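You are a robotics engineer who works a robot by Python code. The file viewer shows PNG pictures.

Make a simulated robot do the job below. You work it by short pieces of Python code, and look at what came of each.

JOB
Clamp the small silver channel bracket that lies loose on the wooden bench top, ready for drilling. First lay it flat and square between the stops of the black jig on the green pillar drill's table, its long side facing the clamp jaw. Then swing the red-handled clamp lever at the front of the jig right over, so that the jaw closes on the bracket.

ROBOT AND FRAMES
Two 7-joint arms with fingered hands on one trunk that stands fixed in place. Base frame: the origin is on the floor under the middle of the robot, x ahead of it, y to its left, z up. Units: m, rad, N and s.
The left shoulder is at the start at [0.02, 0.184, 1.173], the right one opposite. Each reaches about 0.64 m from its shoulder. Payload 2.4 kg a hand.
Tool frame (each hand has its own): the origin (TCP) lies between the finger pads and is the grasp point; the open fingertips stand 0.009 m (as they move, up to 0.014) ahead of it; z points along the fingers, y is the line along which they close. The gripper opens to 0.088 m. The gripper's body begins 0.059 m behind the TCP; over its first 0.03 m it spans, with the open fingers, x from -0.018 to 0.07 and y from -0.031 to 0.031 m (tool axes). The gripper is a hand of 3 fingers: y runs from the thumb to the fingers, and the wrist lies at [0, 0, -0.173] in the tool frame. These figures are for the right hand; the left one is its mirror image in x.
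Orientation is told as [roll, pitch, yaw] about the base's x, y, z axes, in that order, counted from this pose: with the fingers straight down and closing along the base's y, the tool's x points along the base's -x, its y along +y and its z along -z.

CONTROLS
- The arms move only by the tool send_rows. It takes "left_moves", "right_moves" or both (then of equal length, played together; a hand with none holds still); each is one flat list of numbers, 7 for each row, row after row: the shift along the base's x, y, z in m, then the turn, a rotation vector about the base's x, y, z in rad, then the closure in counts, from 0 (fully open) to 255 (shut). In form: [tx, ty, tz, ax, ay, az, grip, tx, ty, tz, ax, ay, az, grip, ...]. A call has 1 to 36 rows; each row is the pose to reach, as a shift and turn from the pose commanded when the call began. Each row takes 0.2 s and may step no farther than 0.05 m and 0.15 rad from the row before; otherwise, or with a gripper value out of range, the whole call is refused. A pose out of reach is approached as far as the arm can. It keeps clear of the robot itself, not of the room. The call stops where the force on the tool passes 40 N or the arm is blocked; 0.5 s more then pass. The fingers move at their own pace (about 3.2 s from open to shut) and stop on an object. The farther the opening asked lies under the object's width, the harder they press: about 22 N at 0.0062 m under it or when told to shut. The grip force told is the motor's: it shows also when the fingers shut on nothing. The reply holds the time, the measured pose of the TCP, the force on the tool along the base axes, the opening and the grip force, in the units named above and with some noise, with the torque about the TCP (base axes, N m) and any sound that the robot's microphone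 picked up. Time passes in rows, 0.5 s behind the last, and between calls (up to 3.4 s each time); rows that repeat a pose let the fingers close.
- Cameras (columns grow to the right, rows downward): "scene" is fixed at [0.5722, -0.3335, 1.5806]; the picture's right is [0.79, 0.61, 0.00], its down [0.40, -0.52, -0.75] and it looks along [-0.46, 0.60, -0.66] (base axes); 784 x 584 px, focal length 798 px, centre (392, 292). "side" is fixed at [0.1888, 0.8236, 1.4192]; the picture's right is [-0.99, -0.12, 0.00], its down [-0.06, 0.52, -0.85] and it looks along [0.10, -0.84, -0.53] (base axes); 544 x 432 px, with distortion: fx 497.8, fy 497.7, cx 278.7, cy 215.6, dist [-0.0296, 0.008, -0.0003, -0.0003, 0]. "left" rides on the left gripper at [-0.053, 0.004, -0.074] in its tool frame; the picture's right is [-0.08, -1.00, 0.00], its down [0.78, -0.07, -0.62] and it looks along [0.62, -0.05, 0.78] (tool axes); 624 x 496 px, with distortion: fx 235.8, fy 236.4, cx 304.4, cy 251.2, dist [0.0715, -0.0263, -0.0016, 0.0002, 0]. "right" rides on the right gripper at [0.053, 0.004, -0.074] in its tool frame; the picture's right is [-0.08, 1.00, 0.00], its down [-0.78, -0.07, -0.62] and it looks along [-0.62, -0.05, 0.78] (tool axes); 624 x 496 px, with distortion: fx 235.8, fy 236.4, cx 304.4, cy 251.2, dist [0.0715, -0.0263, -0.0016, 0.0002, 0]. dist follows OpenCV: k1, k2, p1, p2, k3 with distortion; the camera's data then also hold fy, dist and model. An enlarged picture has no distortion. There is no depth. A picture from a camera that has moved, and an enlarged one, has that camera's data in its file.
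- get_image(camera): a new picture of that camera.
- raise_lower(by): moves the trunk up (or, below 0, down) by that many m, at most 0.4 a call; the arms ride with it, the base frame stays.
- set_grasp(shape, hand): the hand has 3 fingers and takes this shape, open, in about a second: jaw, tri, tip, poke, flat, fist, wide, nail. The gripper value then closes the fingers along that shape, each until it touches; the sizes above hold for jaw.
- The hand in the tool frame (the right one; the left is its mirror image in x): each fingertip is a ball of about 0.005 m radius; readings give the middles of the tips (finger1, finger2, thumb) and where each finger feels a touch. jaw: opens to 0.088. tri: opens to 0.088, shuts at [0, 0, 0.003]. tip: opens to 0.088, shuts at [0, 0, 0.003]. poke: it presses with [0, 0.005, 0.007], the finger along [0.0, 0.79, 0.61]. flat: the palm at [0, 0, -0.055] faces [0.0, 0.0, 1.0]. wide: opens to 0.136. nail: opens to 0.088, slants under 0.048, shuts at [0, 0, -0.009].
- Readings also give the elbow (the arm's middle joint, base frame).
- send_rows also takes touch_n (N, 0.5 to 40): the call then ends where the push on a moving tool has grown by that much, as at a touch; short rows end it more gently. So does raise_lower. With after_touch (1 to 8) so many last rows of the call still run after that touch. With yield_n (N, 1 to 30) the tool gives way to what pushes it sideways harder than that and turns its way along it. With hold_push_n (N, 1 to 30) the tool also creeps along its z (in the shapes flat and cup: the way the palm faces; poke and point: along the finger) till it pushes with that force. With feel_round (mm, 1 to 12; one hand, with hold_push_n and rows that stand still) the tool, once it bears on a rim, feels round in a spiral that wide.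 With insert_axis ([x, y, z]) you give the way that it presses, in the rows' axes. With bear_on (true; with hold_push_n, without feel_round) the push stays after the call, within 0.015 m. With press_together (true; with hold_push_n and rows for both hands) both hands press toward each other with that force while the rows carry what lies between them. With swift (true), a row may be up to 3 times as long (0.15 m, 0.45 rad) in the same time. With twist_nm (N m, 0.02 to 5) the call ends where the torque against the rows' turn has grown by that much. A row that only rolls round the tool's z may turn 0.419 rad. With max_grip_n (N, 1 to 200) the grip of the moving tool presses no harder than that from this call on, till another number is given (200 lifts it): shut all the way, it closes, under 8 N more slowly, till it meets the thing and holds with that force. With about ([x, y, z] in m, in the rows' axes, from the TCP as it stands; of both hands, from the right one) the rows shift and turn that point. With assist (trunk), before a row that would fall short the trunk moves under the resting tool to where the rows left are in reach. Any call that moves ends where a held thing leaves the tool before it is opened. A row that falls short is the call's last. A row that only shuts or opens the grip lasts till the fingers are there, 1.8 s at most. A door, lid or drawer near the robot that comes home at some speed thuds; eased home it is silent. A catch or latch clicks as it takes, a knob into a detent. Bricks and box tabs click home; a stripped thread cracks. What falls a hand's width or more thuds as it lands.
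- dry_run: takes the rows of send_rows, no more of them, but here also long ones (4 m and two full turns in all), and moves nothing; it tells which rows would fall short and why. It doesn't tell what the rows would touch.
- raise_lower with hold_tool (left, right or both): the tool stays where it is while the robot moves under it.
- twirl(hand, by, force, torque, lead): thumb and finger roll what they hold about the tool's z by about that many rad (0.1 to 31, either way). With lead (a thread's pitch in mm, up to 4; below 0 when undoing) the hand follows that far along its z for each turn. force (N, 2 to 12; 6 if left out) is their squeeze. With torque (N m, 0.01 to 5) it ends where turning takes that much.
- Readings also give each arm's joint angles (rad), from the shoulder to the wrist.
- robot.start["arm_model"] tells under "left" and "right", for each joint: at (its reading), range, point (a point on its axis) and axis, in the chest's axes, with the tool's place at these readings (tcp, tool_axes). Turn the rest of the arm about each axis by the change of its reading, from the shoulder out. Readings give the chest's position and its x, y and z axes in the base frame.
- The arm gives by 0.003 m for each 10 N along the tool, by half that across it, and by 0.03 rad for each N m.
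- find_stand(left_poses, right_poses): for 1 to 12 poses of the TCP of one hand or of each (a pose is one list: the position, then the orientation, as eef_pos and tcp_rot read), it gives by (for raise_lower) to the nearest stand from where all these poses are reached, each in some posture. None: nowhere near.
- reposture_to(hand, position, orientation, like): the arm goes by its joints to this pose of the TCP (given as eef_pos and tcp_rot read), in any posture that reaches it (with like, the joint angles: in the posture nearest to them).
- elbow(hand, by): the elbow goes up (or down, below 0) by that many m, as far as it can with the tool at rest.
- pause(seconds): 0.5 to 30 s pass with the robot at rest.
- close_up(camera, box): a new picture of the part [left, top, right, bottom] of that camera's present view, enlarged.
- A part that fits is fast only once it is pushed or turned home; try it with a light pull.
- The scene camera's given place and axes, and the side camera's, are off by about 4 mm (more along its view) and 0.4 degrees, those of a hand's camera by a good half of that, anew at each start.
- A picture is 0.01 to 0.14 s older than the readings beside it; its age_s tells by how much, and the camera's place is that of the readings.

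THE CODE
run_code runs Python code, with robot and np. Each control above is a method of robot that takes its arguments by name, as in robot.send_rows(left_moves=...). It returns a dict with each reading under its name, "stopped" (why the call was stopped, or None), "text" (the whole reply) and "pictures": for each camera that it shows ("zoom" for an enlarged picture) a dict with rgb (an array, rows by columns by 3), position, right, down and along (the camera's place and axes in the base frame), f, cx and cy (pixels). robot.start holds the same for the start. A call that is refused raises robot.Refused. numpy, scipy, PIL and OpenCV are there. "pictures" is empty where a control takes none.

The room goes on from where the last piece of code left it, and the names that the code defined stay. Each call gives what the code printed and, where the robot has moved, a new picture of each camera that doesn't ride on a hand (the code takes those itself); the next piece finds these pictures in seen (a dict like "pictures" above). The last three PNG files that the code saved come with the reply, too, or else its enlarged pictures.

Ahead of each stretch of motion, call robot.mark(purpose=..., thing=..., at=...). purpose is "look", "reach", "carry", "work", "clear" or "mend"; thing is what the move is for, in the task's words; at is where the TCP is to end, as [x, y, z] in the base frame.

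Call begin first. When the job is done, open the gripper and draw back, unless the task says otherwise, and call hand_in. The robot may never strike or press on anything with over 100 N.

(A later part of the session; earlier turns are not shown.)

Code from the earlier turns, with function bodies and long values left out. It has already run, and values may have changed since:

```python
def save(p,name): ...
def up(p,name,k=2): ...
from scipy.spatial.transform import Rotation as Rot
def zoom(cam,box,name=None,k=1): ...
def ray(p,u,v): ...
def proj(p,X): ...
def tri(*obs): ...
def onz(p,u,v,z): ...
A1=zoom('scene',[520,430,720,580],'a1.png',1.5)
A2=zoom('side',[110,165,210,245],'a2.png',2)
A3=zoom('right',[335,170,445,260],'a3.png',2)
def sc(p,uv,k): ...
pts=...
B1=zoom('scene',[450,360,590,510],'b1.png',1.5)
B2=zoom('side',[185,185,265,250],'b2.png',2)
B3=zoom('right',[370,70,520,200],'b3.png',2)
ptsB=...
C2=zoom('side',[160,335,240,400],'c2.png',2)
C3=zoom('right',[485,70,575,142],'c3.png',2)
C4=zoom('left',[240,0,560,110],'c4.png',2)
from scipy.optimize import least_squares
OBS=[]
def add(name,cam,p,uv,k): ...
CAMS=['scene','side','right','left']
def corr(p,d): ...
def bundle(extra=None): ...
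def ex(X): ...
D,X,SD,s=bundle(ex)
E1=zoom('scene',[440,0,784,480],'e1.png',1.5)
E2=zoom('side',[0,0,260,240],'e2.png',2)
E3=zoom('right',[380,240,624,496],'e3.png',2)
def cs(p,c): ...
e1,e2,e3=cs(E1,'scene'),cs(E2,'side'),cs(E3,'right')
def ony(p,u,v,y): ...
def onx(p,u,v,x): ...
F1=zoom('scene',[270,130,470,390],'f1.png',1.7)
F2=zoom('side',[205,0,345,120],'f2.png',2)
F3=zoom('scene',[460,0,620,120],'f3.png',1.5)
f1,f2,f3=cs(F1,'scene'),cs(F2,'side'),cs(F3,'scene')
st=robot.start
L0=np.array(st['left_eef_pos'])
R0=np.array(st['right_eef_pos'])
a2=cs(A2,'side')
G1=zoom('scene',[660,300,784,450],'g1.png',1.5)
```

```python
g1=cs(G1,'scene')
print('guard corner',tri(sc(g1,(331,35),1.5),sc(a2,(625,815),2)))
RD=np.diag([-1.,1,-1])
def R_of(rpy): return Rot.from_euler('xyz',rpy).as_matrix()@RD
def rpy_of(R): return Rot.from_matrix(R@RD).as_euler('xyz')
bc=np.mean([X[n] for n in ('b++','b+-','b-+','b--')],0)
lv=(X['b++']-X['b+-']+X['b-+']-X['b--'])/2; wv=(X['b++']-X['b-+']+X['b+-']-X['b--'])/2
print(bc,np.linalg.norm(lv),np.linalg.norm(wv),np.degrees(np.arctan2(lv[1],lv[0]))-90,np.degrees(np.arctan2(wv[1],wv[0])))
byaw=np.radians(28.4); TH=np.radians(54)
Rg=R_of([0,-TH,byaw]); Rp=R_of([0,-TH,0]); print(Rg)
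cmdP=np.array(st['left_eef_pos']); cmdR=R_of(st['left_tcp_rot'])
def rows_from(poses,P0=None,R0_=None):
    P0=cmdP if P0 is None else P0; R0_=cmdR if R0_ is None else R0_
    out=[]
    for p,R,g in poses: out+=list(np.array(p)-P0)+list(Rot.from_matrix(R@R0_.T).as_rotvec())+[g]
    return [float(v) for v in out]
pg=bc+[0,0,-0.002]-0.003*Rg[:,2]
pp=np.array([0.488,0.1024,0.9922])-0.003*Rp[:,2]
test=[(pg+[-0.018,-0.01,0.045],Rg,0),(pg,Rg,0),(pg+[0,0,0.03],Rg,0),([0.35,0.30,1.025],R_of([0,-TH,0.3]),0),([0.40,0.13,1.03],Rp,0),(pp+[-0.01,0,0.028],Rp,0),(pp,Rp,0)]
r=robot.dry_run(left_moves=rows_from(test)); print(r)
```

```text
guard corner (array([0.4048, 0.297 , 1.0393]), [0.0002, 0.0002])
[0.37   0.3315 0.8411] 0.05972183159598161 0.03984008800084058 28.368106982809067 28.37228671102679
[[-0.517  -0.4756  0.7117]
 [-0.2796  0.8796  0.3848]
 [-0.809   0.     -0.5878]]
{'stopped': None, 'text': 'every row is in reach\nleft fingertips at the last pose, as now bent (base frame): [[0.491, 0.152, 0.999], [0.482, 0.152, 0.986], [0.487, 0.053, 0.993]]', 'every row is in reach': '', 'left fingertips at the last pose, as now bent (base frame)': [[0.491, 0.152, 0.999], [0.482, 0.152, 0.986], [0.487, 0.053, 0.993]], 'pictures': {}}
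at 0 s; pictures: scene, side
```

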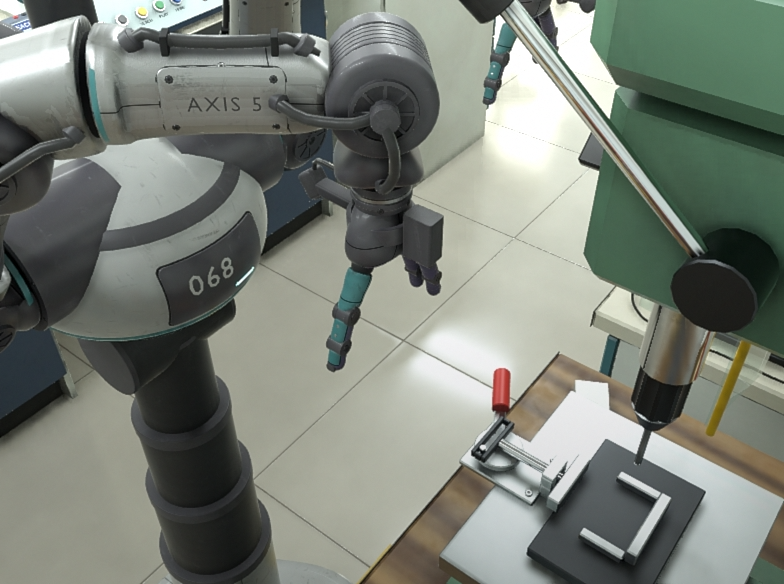

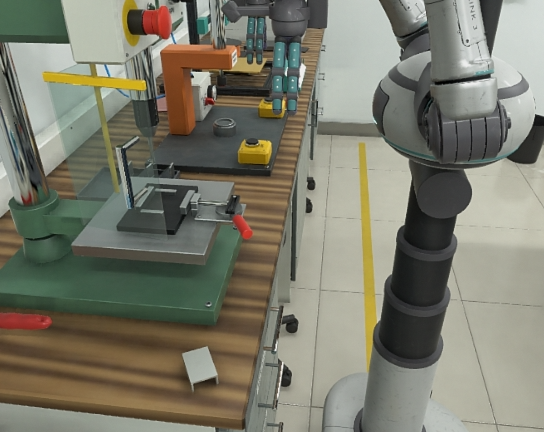

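```python
robot.mark(purpose='reach',thing='small silver channel bracket',at=[float(v) for v in pg])
r=robot.set_grasp(shape='tip',hand='left'); print(r['text'])
zoom('side',[205,0,345,120],'f2.png',2)
p=robot.get_image(camera='left')['pictures']['left']; up(p,'l.png',1.5)
```

```text
time_s: 0.9
left_eef_pos: [0.2433, 0.2888, 1.2465]
left_tcp_rot: [-0.001, -0.001, -0.001]
left_ft_force: [0.2, -0.5, -0.3]
left_ft_torque: [-0.01, -0.02, 0.02]
left_gripper_width: 0.0877
left_grasp_force: 0.1
left_shape: tip
left_fingertips: [[-0.0088, 0.0488, 0.0026], [0.008, 0.0481, 0.0033], [-0.0003, -0.0503, 0.0021]]
left_joint angles: [2.96, -0.276, -0.796, 1.667, 0.321, -1.545, 0.78]
left_elbow: [0.0804, 0.1374, 1.4001]
right_eef_pos: [0.3261, -0.0218, 1.2132]
right_tcp_rot: [-0.001, 0.0, 0.0]
right_ft_force: [-0.3, 0.3, -0.3]
right_ft_torque: [0.03, 0.0, -0.01]
right_gripper_width: 0.0879
right_grasp_force: 0.1
right_shape: jaw
right_fingertips: [[0.0078, 0.049, 0.0042], [-0.0083, 0.0485, 0.0045], [0.0002, -0.0501, 0.0032]]
right_joint angles: [2.621, 0.0, 0.796, 1.236, -0.365, -1.525, -0.829]
right_elbow: [0.1506, -0.1661, 1.3698]
trunk travel left (down, up): [-0.386, 0.444]
chest position: [0.0002, 0.0008, 1.1721]
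chest axes: [[1.0, 0.0, -0.0002], [0.0, 1.0, 0.0], [0.0002, 0.0, 1.0]]
at 1 s; pictures: scene, side, f2.png, l.png
```

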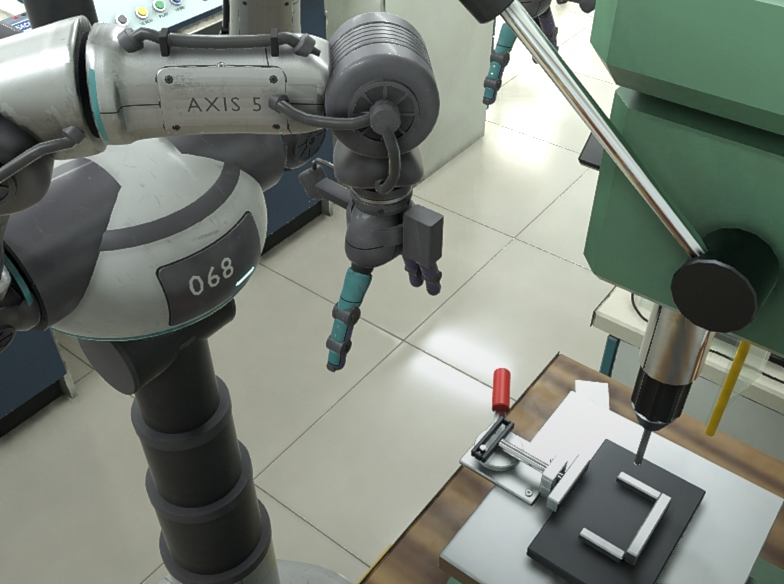

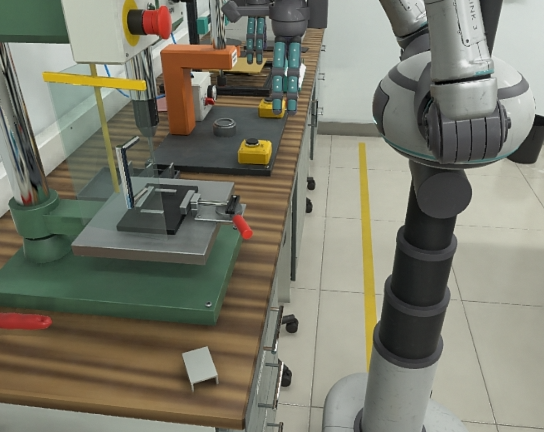

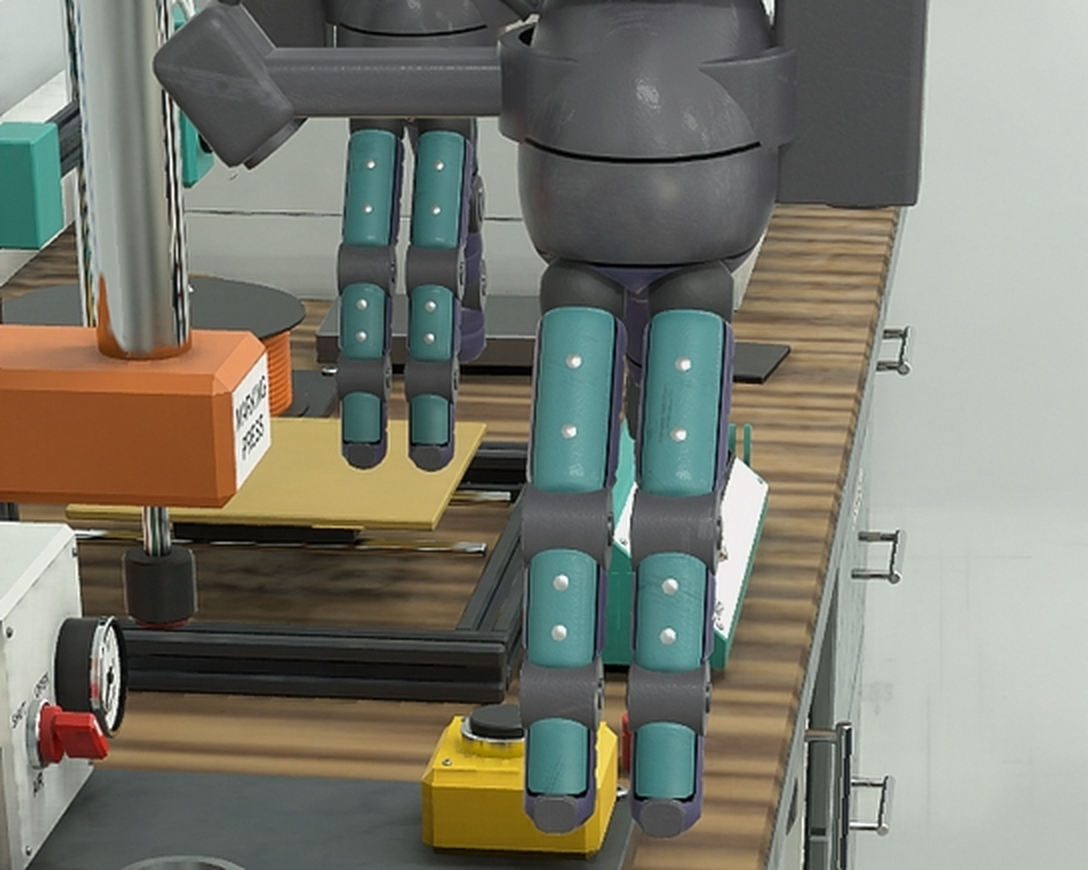

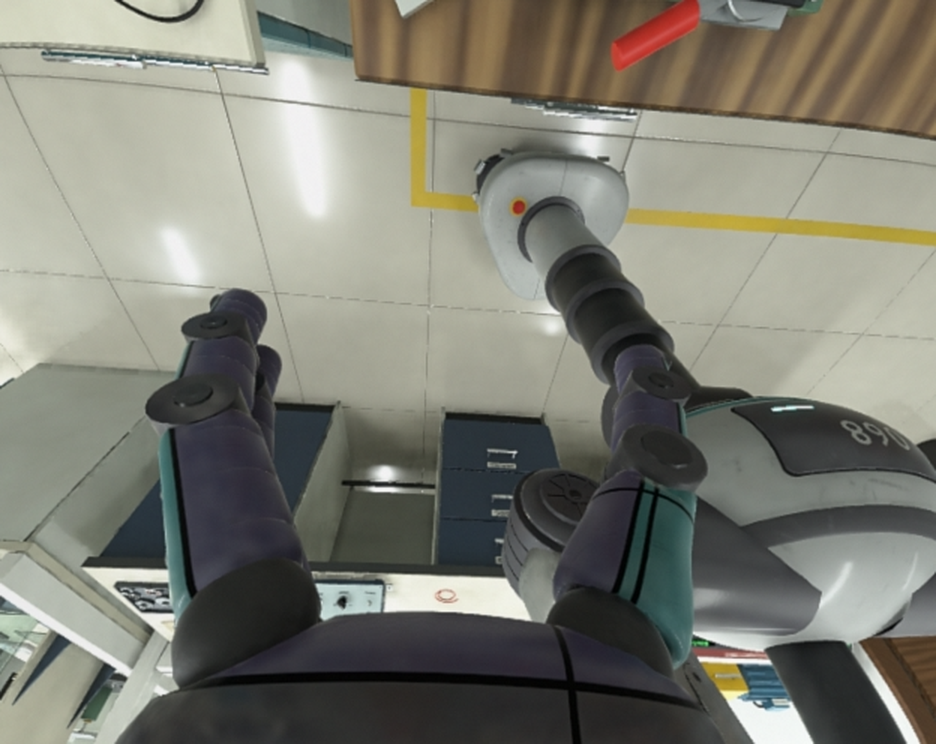

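```python
from scipy.spatial.transform import Slerp
b1,b2,b3,c4=cs(B1,'scene'),cs(B2,'side'),cs(B3,'right'),cs(C4,'left')
hend=tri(sc(b2,(845,661),2),sc(c4,(664,254),2)); print('handle end',hend)
print('handle start',onz(*sc(b1,(475,285),1.5),hend[0][2]),onz(*sc(b3,(672,382),2),hend[0][2]))
rim1=[(321,490),(340,442),(400,404),(570,442),(600,484),(607,520),(540,607),(470,622),(410,611)]
rim3=[(216,625),(240,672),(285,704),(318,710),(400,693),(450,662),(490,617),(510,570),(400,411),(330,425),(470,432)]
def rr(x):
    P=[onz(*sc(b1,uv,1.5),x[2]) for uv in rim1]+[onz(*sc(b3,uv,2),x[2]) for uv in rim3]
    return [np.hypot(p[0]-x[0],p[1]-x[1])-x[3] for p in P]
s_=least_squares(rr,[0.365,0.102,0.977,0.025]); print('disc',s_.x,np.abs(s_.fun).max())
TH=np.radians(33)
def Rt(yaw,th): return R_of([0,th,yaw])   # yaw about -pi: camera toward the robot, fingers lean ahead
Rg=Rt(byaw-np.pi,TH); Rp=Rt(-np.pi,TH); print(Rp)
ub=np.array([np.cos(byaw),np.sin(byaw),0])
pg=bc-0.008*ub+[0,0,-0.0012-0.00436+0.0025]
pp=np.array([0.480,0.1024,0.9743+0.017+0.004])
test=[((cmdP+pg)/2+[0,0,0.02],Rt((byaw-np.pi)/2,TH/2),20),(pg+[-0.014,-0.008,0.04],Rg,30),(pg,Rg,30),(pg+[0,0,0.03],Rg,30),([0.35,0.30,1.025],Rt(0.3-np.pi,TH),30),([0.40,0.13,1.03],Rp,30),(pp+[-0.01,0,0.025],Rp,30),(pp,Rp,30),(pp+[-0.03,0,0.04],Rp,30)]
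C=s_.x[:2]
for a,z in [(115,1.02),(115,0.977),(145,0.977),(180,0.977),(210,0.977),(245,0.977),(245,1.05)]:
    a=np.radians(a); test.append(([C[0]+0.08*np.cos(a),C[1]+0.08*np.sin(a),z],Rt(a,0),30))
r=robot.dry_run(left_moves=rows_from(test)); print(r['text'])
```

```text
handle end (array([0.318 , 0.1838, 0.9789]), [0.0, 0.0])
handle start [0.342  0.1419 0.9789] [0.342  0.1417 0.9789]
disc [0.3649 0.1017 0.978  0.0227] 0.0007030945080319373
[[ 0.8387  0.      0.5446]
 [ 0.     -1.      0.    ]
 [ 0.5446  0.     -0.8387]]
left hand would fall short: row 12, 13, 15, 16 (row 12: joint 2, 7 at its end (1 is at the shoulder); short by 0.034 m and 0.436 rad; the last pose is in reach with the trunk moved by 0.1 m; with assist the robot looks for a place from which the rows are in reach)
left fingertips at the last pose, as now bent (base frame): [[0.371, 0.001, 1.047], [0.378, 0.016, 1.047], [0.285, 0.05, 1.047]]
at 1 s; pictures: scene, side
```

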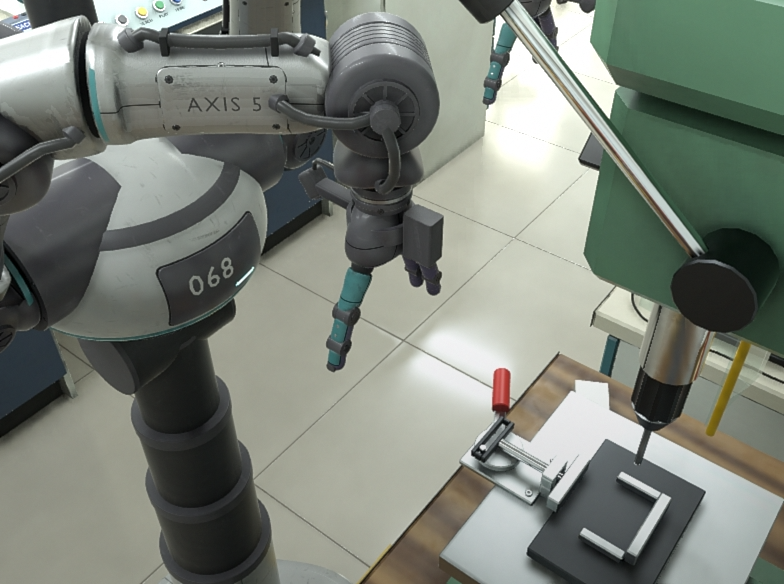

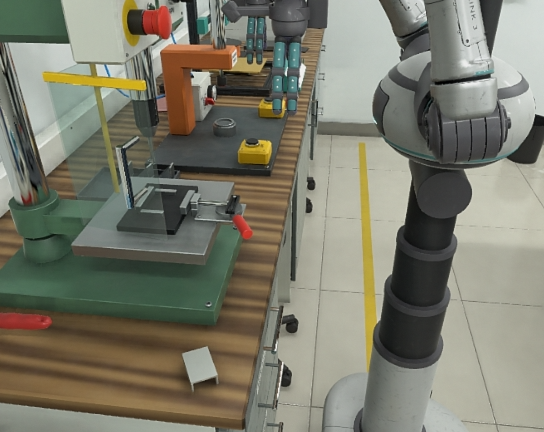

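```python
from scipy.interpolate import CubicSpline, PchipInterpolator
def ease(n): 
    t=np.linspace(0,1,n+1)[1:]; a=0.25
    v=1/(1-a)
    return np.where(t<a,v*t*t/(2*a),np.where(t>1-a,1-v*(1-t)**2/(2*a),v*(t-a/2)))
def bez(P,s):
    P=[np.array(p,float) for p in P]
    while len(P)>1: P=[(1-s)*P[i]+s*P[i+1] for i in range(len(P)-1)]
    return P[0]
CMD={'left':[cmdP.copy(),cmdR.copy()],'right':[np.array(st['right_eef_pos']),R_of(st['right_tcp_rot'])]}
def steps(poses,h='left'):
    P,R=CMD[h]; m=[0,0]
    for p,Rr,g in poses:
        m=[max(m[0],np.linalg.norm(p-P)),max(m[1],Rot.from_matrix(Rr@R.T).magnitude())];P,R=np.array(p),Rr
    return m
def show(r,h='left'):
    print('\n'.join(l for l in r['text'].split('\n') if not l.startswith('right_' if h=='left' else 'left_') and not l.startswith('chest a'))); print('stopped',r['stopped'])
def go(poses,h='left',**kw):
    r=robot.send_rows(**{h+'_moves':rows_from(poses,*CMD[h])},**kw)
    if r['stopped'] is None and not ({'yield_n','hold_push_n'}&set(kw)): CMD[h]=[np.array(poses[-1][0],float),poses[-1][1]]
    else: CMD[h]=[np.array(r[h+'_eef_pos']),R_of(r[h+'_tcp_rot'])]
    show(r,h); return r
def dry(poses,h='left'):
    t=robot.dry_run(**{h+'_moves':rows_from(poses,*CMD[h])})['text']; print(steps(poses,h),t); return 'every row' in t
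pre=pg+[-0.012,-0.0065,0.035]
P0=CMD['left'][0]
poses=[]
for s in ease(26):
    poses.append((bez([P0,P0+[0.02,0.02,-0.12],pre+[-0.04,-0.015,0.11],pre],s),Rt((byaw-np.pi)*s,TH*s**2),int(round(28*min(1,s*1.5)))))
if dry(poses):
    robot.mark(purpose='reach',thing='small silver channel bracket',at=[float(v) for v in pg])
    r=go(poses); print(pre,rpy_of(Rg))
    Hp=robot.get_image(camera='left')['pictures']['left']; up(Hp,'l.png',2)
    H2=zoom('side',[140,280,290,410],'h2.png',2)
```

```text
[np.float64(0.020796318804675556), 0.14332565857960852] every row is in reach
left fingertips at the last pose, as now bent (base frame): [[0.369, 0.276, 0.867], [0.38, 0.282, 0.875], [0.327, 0.366, 0.871]]
time_s: 6.6
left_eef_pos: [0.3504, 0.3214, 0.8739]
left_tcp_rot: [0.001, 0.576, -2.646]
left_ft_force: [0.4, 0.5, -0.2]
left_ft_torque: [0.01, 0.01, -0.02]
left_gripper_width: 0.0789
left_grasp_force: 0.1
left_shape: tip
left_fingertips: [[-0.0091, 0.0454, 0.0043], [0.0082, 0.045, 0.0044], [0.0, -0.045, 0.0031]]
left_joint angles: [1.831, -0.126, -0.506, 1.93, -0.356, 0.611, -0.613]
left_elbow: [0.2571, 0.1655, 1.2111]
left joints allow a turn about the tool's z of: [2.967, -6.109]
trunk travel left (down, up): [-0.386, 0.444]
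chest position: [0.0003, 0.0008, 1.1721]
stopped None
[0.351  0.3212 0.8731] [ 0.      0.576  -2.6459]
at 7 s; pictures: scene, side, l.png, h2.png
```

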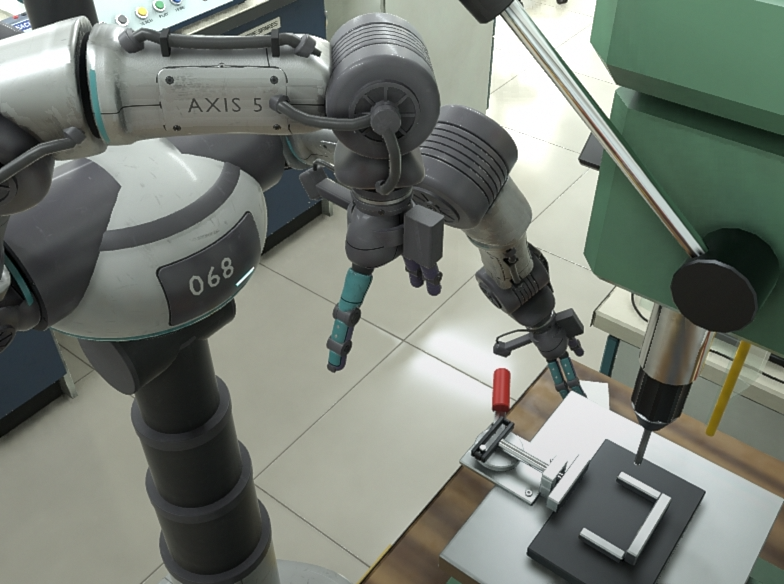

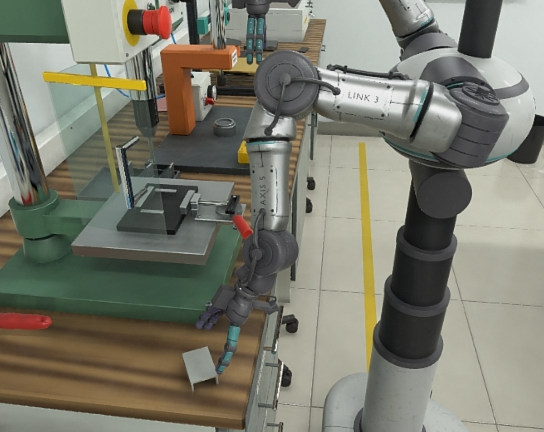

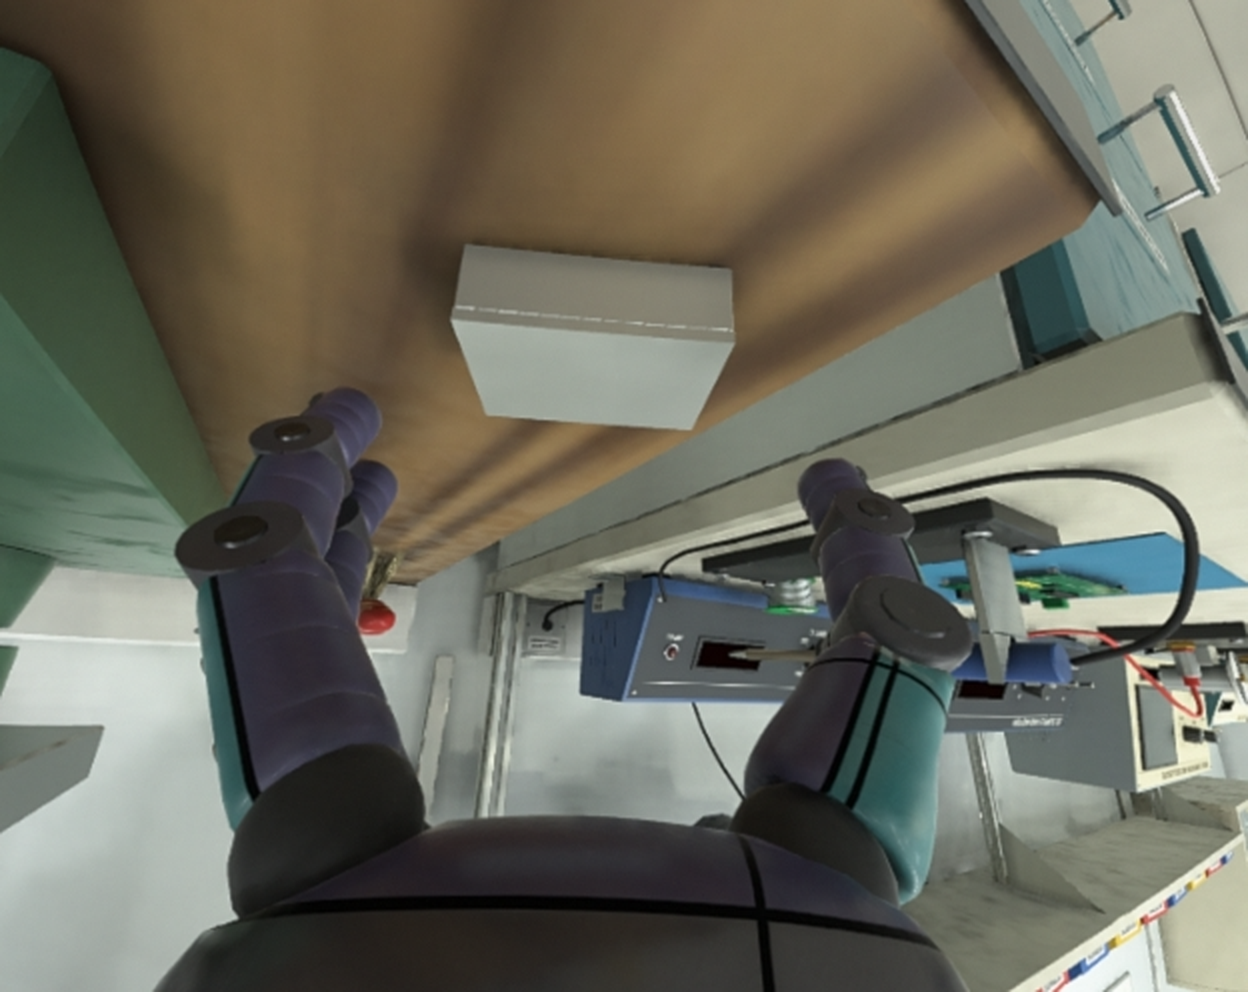

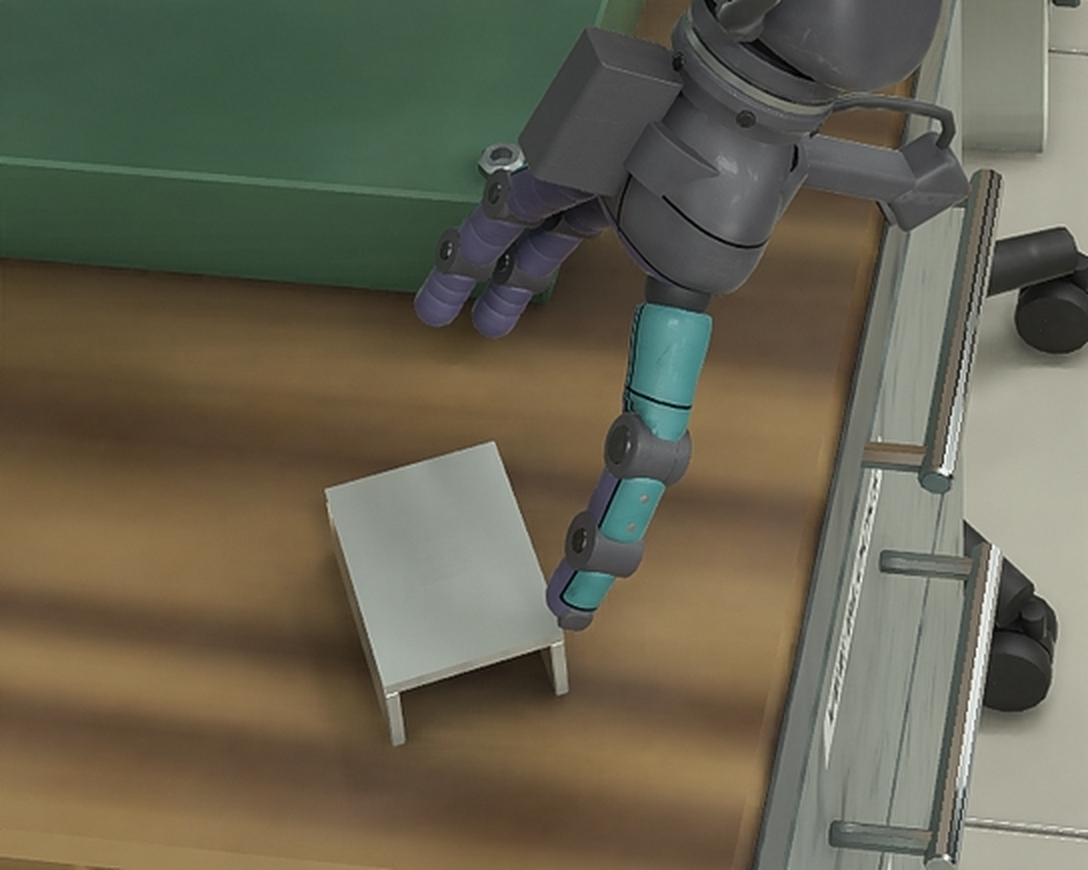

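```python
rpre=r
I1=zoom('left',[210,100,385,240],'i1.png',2)
I2=zoom('left',[130,170,250,266],'i2.png',2)
I3=zoom('left',[370,205,470,285],'i3.png',2)
i1=cs(I1,'left')
for n in ('b--','b-+','b++','b+-','bb-+'): print(n,(proj(i1,X[n])+.5)*2-.5)
def tips(r,h='left'):
    R=R_of(r[h+'_tcp_rot']); return np.array(r[h+'_eef_pos'])+np.array(r[h+'_fingertips'])@R.T
T=tips(r); print(T)
print((proj(cs(I2,'left'),T[:2])+.5)*2-.5,(proj(cs(I3,'left'),T[2])+.5)*2-.5,(proj(cs(H2,'side'),T)+.5)*2-.5)
print({k:v for k,v in I1.items() if k!='rgb'})
```

```text
b-- [[183.6942 442.6726]]
b-+ [[1174.4045  521.4681]]
b++ [[1007.4078  819.7809]]
b+- [[283.9349 767.4636]]
bb-+ [[1156.4913  265.4004]]
[[0.3673 0.2789 0.8654]
 [0.3799 0.2862 0.8747]
 [0.3305 0.3618 0.8713]]
[[497.1133 335.0842]
 [617.5301 740.3599]] [[611.2682 454.1211]] [[501.0615 313.9744]
 [436.7791 302.4326]
 [575.8486 590.3272]]
{'position': array([0.2786, 0.2776, 0.9073]), 'right': array([-0.5358,  0.843 , -0.0462]), 'down': array([0.2474, 0.2091, 0.9461]), 'along': array([ 0.8072,  0.4956, -0.3206]), 'f': 848.8, 'cx': 336.2, 'cy': 532.5, 'age_s': 0.037}
at 7 s; pictures: i1.png, i2.png, i3.png
```

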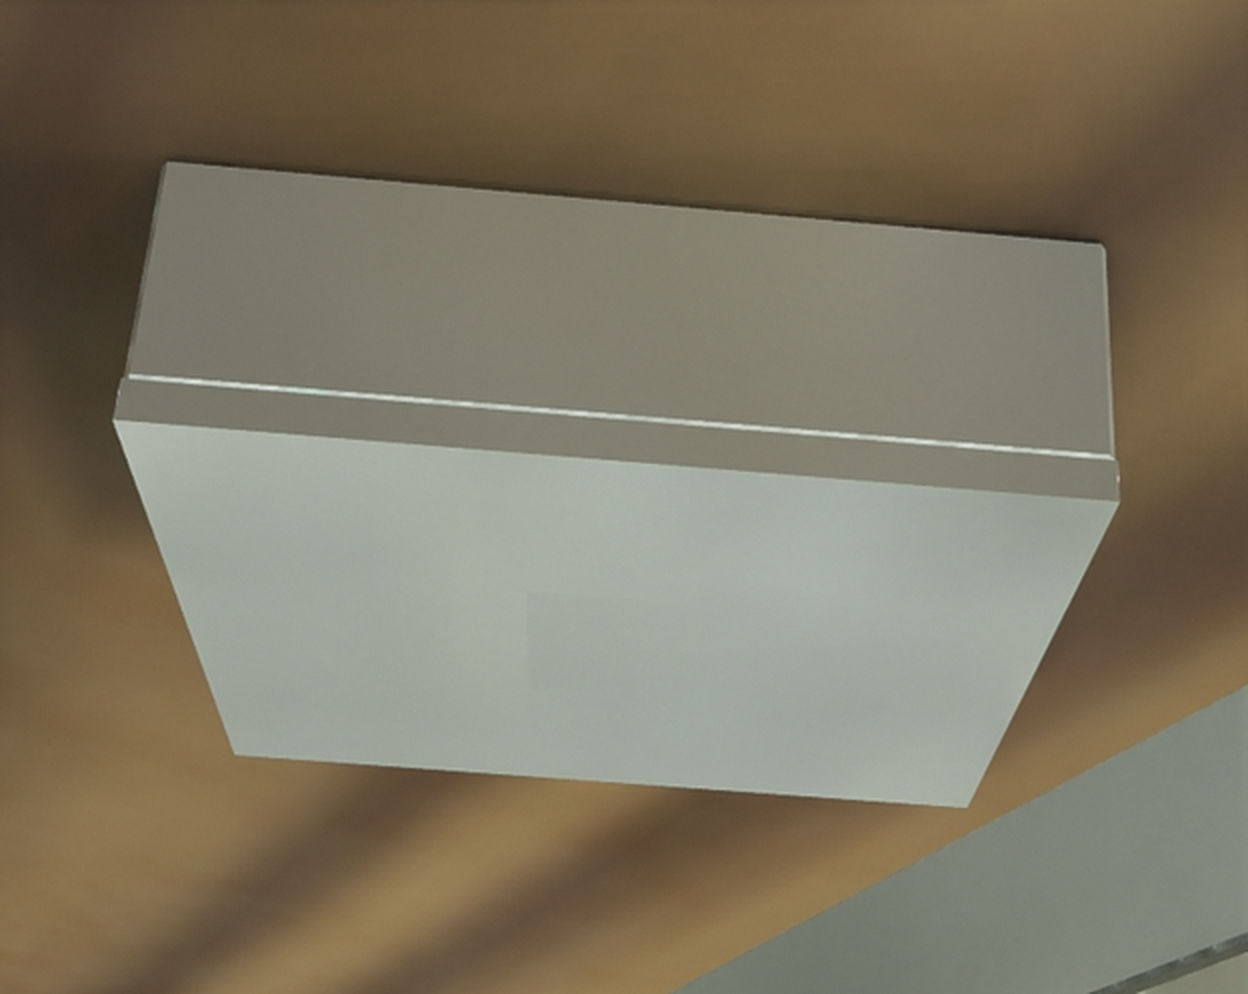

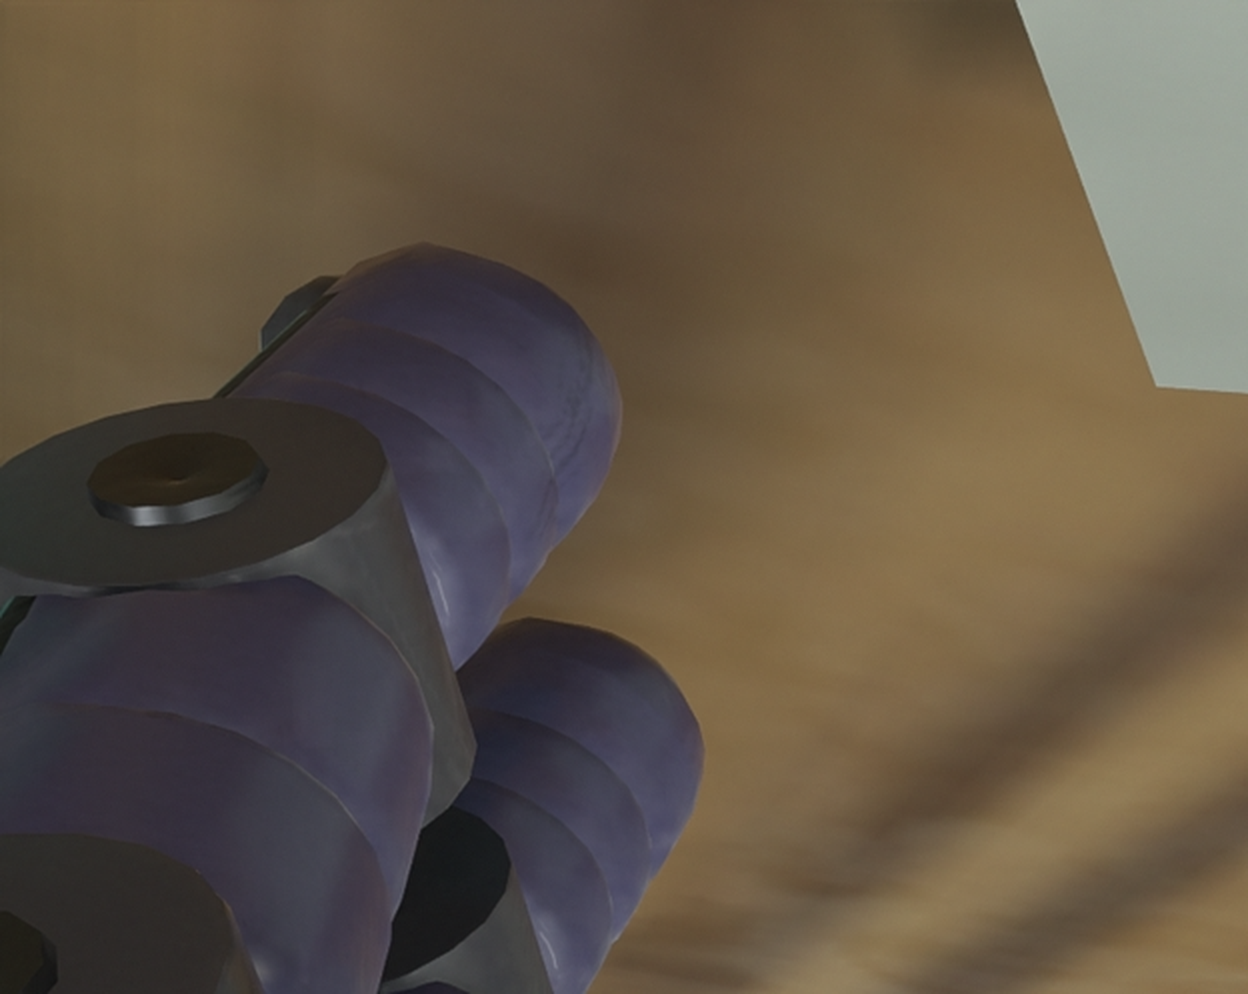

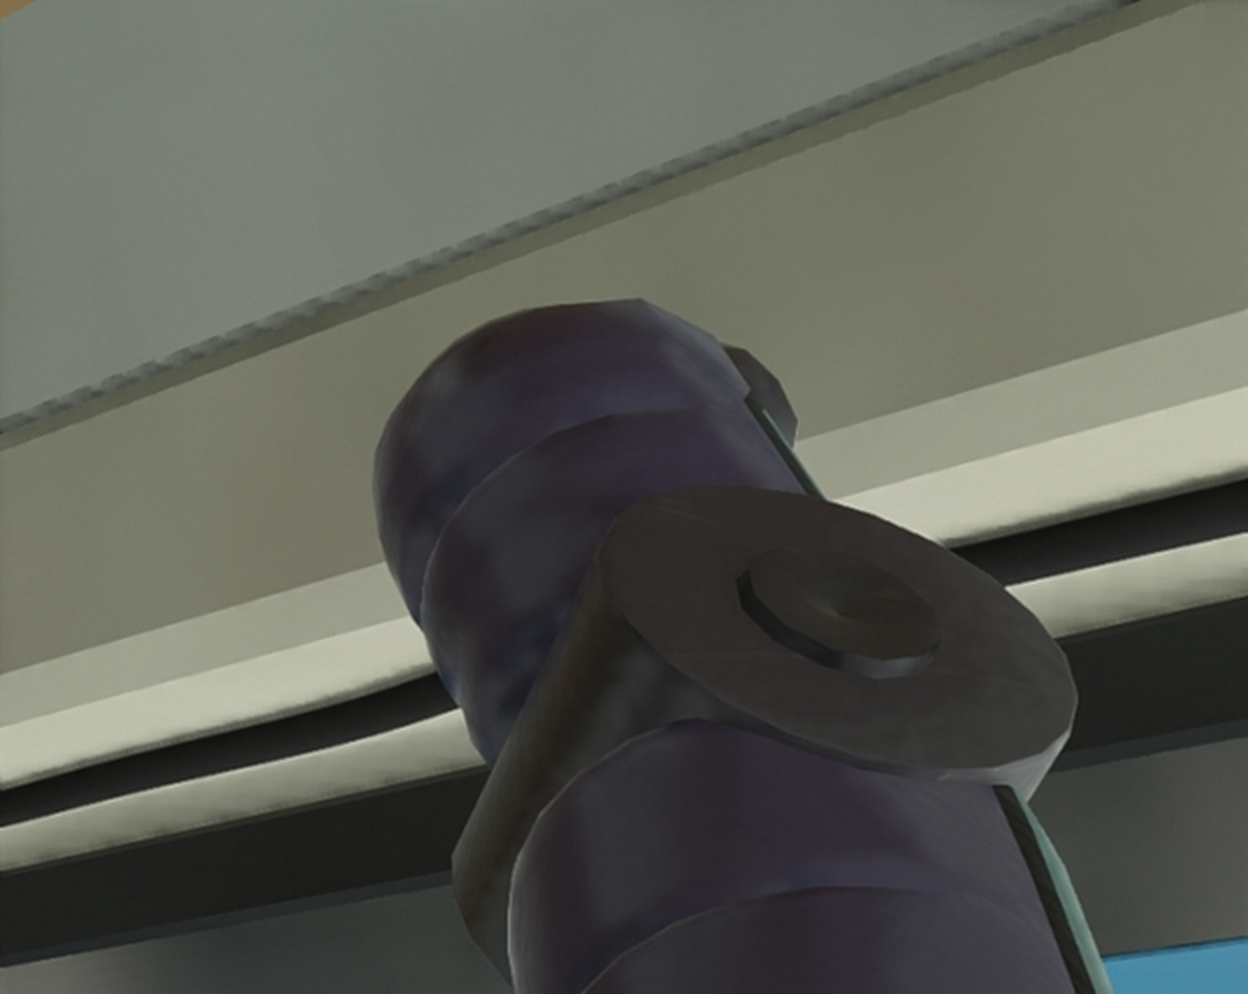

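```python
for n,uv in {'b--':(114,420),'b-+':(1119,503),'b++':(968,807),'b+-':(235,754),'bb-+':(1106,244)}.items(): add(n,'left',I1,uv,2)
POSE={id(A3):'R0',id(B3):'R0',id(C3):'R0',id(C4):'L0',id(I1):'L1',id(I2):'L1',id(I3):'L1'}
HP={'R0':(R0,R_of(st['right_tcp_rot'])),'L0':(L0,R_of(st['left_tcp_rot'])),'L1':(np.array(rpre['left_eef_pos']),R_of(rpre['left_tcp_rot']))}
TO=[] # (pose, tool point, cam, pic,u,v, sigma m)
def addt(pose,pt,cam,p,uv,k,sg=0.0006): TO.append((pose,np.array(pt),cam)+sc(p,uv,k)+(sg,))
t1,t2,t3=[-0.0082,0.0448,0.0035],[0.0082,0.0448,0.0035],[0,-0.045,0.003]
addt('L1',t1,'left',I2,(455,392),2);addt('L1',t2,'left',I2,(558,748),2);addt('L1',t3,'left',I3,(565,478),2)
addt('L1',t1,'side',H2,(493,316),2);addt('L1',t2,'side',H2,(436,305),2);addt('L1',t3,'side',H2,(570,601),2,0.001)
addt('L0',[-0.008,0.049,0.003],'side',F2,(560,798),2);addt('L0',[0.008,0.049,0.003],'side',F2,(667,800),2)
addt('L0',[0,-0.05,0.003],'scene',F3,(222,720),1.5,0.001)
addt('R0',[-0.008,0.049,0.003],'side',F2,(364,446),2);addt('R0',[0.008,0.049,0.003],'side',F2,(431,448),2)
addt('R0',[-0.008,0.049,0.003],'scene',F1,(907,603),1.7);addt('R0',[0.008,0.049,0.003],'scene',F1,(843,573),1.7);addt('R0',[0,-0.05,0.003],'scene',F1,(540,885),1.7,0.001)
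def bundle2(extra=None):
    names=sorted({o[0] for o in OBS}); hp=list(HP); nh=len(hp)
    X0=np.array([X[n] if n in X else tri(*[o[2:] for o in OBS if o[0]==n])[0] for n in names])
    sig=np.array([[.004,.004,.006,.007,.007,.007]]*2+[[.0022,.0022,.003,.004,.004,.004]]*2)*0.8
    sh=np.array([.0008]*3+[.002]*3)
    def unpack(x): return x[:24].reshape(4,6),dict(zip(hp,x[24:24+6*nh].reshape(-1,6))),dict(zip(names,x[24+6*nh:].reshape(-1,3)))
    def res(x):
        Dd,E,Xx=unpack(x); r=[(Dd/sig).ravel()]+[E[k]/sh for k in hp]; cache={}
        ER={k:Rot.from_rotvec(E[k][3:]).as_matrix() for k in hp}
        def cam(p,c):
            if id(p) not in cache:
                q=corr(p,Dd[CAMS.index(c)])
                if id(p) in POSE:
                    k=POSE[id(p)]; q['position']=HP[k][0]+E[k][:3]+ER[k]@(q['position']-HP[k][0])
                    for a in('right','down','along'): q[a]=ER[k]@q[a]
                cache[id(p)]=q
            return cache[id(p)]
        for n,c,p,u,v in OBS: r.append((proj(cam(p,c),Xx[n])[0]-[u,v])/0.8)
        for k,pt,c,p,u,v,sg in TO:
            W=HP[k][0]+E[k][:3]+ER[k]@HP[k][1]@pt; q=cam(p,c)
            r.append((proj(q,W)[0]-[u,v])/p['f']*((W-q['position'])@q['along'])/sg)
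        if extra: r.append(np.array(extra(Xx)))
        return np.concatenate(r)
    s=least_squares(res,np.r_[np.concatenate([D[c] for c in CAMS]),np.zeros(6*nh),X0.ravel()],x_scale=1e-3,loss='soft_l1',f_scale=2)
    Dd,E,Xx=unpack(s.x); sd=unpack(np.sqrt(np.diag(np.linalg.inv(s.jac.T@s.jac))))
    return dict(zip(CAMS,Dd)),E,Xx,sd[2],s
D,E,X,SD,s=bundle2(ex)
for c in D: print(c,D[c])
for c in E: print(c,E[c])
for n in X: print(n,X[n],SD[n])
print(np.abs(s.fun).max(), np.sqrt((s.fun**2).mean()))
bc=np.mean([X[n] for n in ('b++','b+-','b-+','b--')],0)
lv=(X['b++']-X['b+-']+X['b-+']-X['b--'])/2; wv=(X['b++']-X['b-+']+X['b+-']-X['b--'])/2
print(bc,np.linalg.norm(lv),np.linalg.norm(wv),np.degrees(np.arctan2(lv[1],lv[0]))-90,np.degrees(np.arctan2(wv[1],wv[0])))
```

```text
scene [ 0.0029 -0.0015 -0.0053  0.0049 -0.0056  0.    ]
side [-0.0011 -0.0028  0.0003 -0.0034 -0.002   0.0007]
right [-0.0013  0.0011 -0.0001  0.0007 -0.0013 -0.0025]
left [ 0.0021 -0.0003  0.0009  0.0007 -0.0016  0.0017]
R0 [-0.0005 -0.0001 -0.0007 -0.0012  0.0005  0.0008]
L0 [-0.0002 -0.0003  0.0001 -0.0001 -0.0004 -0.0008]
L1 [ 0.0005  0.0004  0.0003 -0.0004 -0.0004 -0.0003]
L++ [0.5085 0.1404 0.9836] [0.0008 0.0007 0.0007]
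L+- [0.5086 0.1344 0.9836] [0.0008 0.0007 0.0007]
L-+ [0.4708 0.1401 0.9836] [0.0007 0.0007 0.0007]
L-- [0.4707 0.1341 0.9837] [0.0007 0.0007 0.0007]
R++ [0.5083 0.0673 0.9835] [0.0008 0.0008 0.0007]
R+- [0.5082 0.0612 0.9836] [0.0008 0.0008 0.0007]
R-+ [0.4709 0.067  0.9836] [0.0007 0.0007 0.0007]
R-- [0.4707 0.0608 0.9836] [0.0008 0.0007 0.0007]
b++ [0.3735 0.3654 0.8408] [0.0007 0.0007 0.0009]
b+- [0.4018 0.3127 0.8408] [0.0007 0.0007 0.0008]
b-+ [0.3383 0.3463 0.8409] [0.0007 0.0007 0.0008]
b-- [0.3668 0.2938 0.8409] [0.0007 0.0007 0.0008]
back++ [0.5182 0.1356 0.9901] [0.0008 0.0007 0.0007]
back+- [0.5184 0.066  0.9902] [0.0008 0.0008 0.0007]
back-+ [0.5107 0.1354 0.9903] [0.0008 0.0007 0.0007]
back-- [0.5108 0.0661 0.9904] [0.0008 0.0008 0.0007]
bb-+ [0.3385 0.3463 0.821 ] [0.0007 0.0007 0.0009]
bolt+ [0.412  0.1233 0.9708] [0.0007 0.0007 0.0007]
bolt- [0.4117 0.0778 0.9703] [0.0007 0.0007 0.0008]
jaw++ [0.4426 0.1294 0.9904] [0.0007 0.0007 0.0007]
jaw+- [0.4425 0.072  0.9904] [0.0007 0.0007 0.0007]
jaw-+ [0.4331 0.1291 0.9903] [0.0007 0.0006 0.0006]
jaw-- [0.4331 0.0718 0.9904] [0.0007 0.0007 0.0007]
mp-- [0.3414 0.0714 0.9682] [0.0006 0.0007 0.0007]
pin [0.3579 0.0824 0.9889] [0.0006 0.0006 0.0006]
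pl++ [0.5382 0.1744 0.9746] [0.0008 0.0007 0.0007]
pl+- [0.5382 0.0275 0.9745] [0.0009 0.0008 0.0008]
pl-+ [0.4412 0.1742 0.9742] [0.0007 0.0007 0.0007]
pl-- [0.441  0.0272 0.9745] [0.0007 0.0007 0.0007]
tab-+ [0.3814 0.2184 0.9626] [0.0006 0.0007 0.0008]
2.3370394774380543 0.5656347865136062
[0.3701 0.3295 0.8408] 0.05977848859511754 0.039892288244536694 28.39944613858151 28.493699658876768
at 7 s; pictures: none, as the robot has not moved
```

```python
h2=cs(H2,'side'); Pm,Rm=HP['L1']
def onplane(p,u,v,P,n):
    o,d=ray(p,u,v); return o+d*((P-o)@n)/(d@n)
for uv,y in [((519,143),.0065),((531,180),-.0065),((588,29),.0065),((601,63),-.0065)]:
    print((onplane(*sc(h2,uv,2),Pm+y*Rm[:,1],Rm[:,1])-Pm)@Rm)
pg=bc-0.008*ub+[0,0,-0.0015-0.00436+0.0028]+[0,-0.0005,-0.0008]
P0=CMD['left'][0]
poses=[(bez([P0,(P0+pg)/2+[0.003,0.0015,0],pg],s),Rg,int(round(28+22*s))) for s in ease(6)]
r=go(poses,touch_n=5); print(pg,tips(r))
J1=zoom('left',[140,150,470,410],'j1.png',2)
J2=zoom('side',[160,315,260,400],'j2.png',2)
```

```text
[ 0.0374  0.0065 -0.0689]
[ 0.0386 -0.0065 -0.0693]
[ 0.0374  0.0065 -0.0996]
[ 0.0389 -0.0065 -0.1004]
time_s: 8.7
left_eef_pos: [0.3607, 0.3251, 0.838]
left_tcp_rot: [-0.001, 0.576, -2.645]
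left_ft_force: [-0.7, 0.2, 0.1]
left_ft_torque: [0.0, 0.01, -0.03]
left_gripper_width: 0.0704
left_grasp_force: 0.0
left_shape: tip
left_fingertips: [[-0.0075, 0.041, 0.0023], [0.0076, 0.0411, 0.0032], [0.0005, -0.0418, 0.0037]]
left_joint angles: [1.681, -0.094, -0.499, 1.749, -0.312, 0.572, -0.609]
left_elbow: [0.2615, 0.1727, 1.1797]
left joints allow a turn about the tool's z of: [2.967, -6.109]
trunk travel left (down, up): [-0.386, 0.444]
chest position: [0.0003, 0.0007, 1.1721]
stopped None
[0.3631 0.3252 0.837 ] [[0.3758 0.2867 0.832 ]
 [0.3874 0.2928 0.8394]
 [0.3429 0.363  0.8352]]
at 9 s; pictures: scene, side, j1.png, j2.png
```

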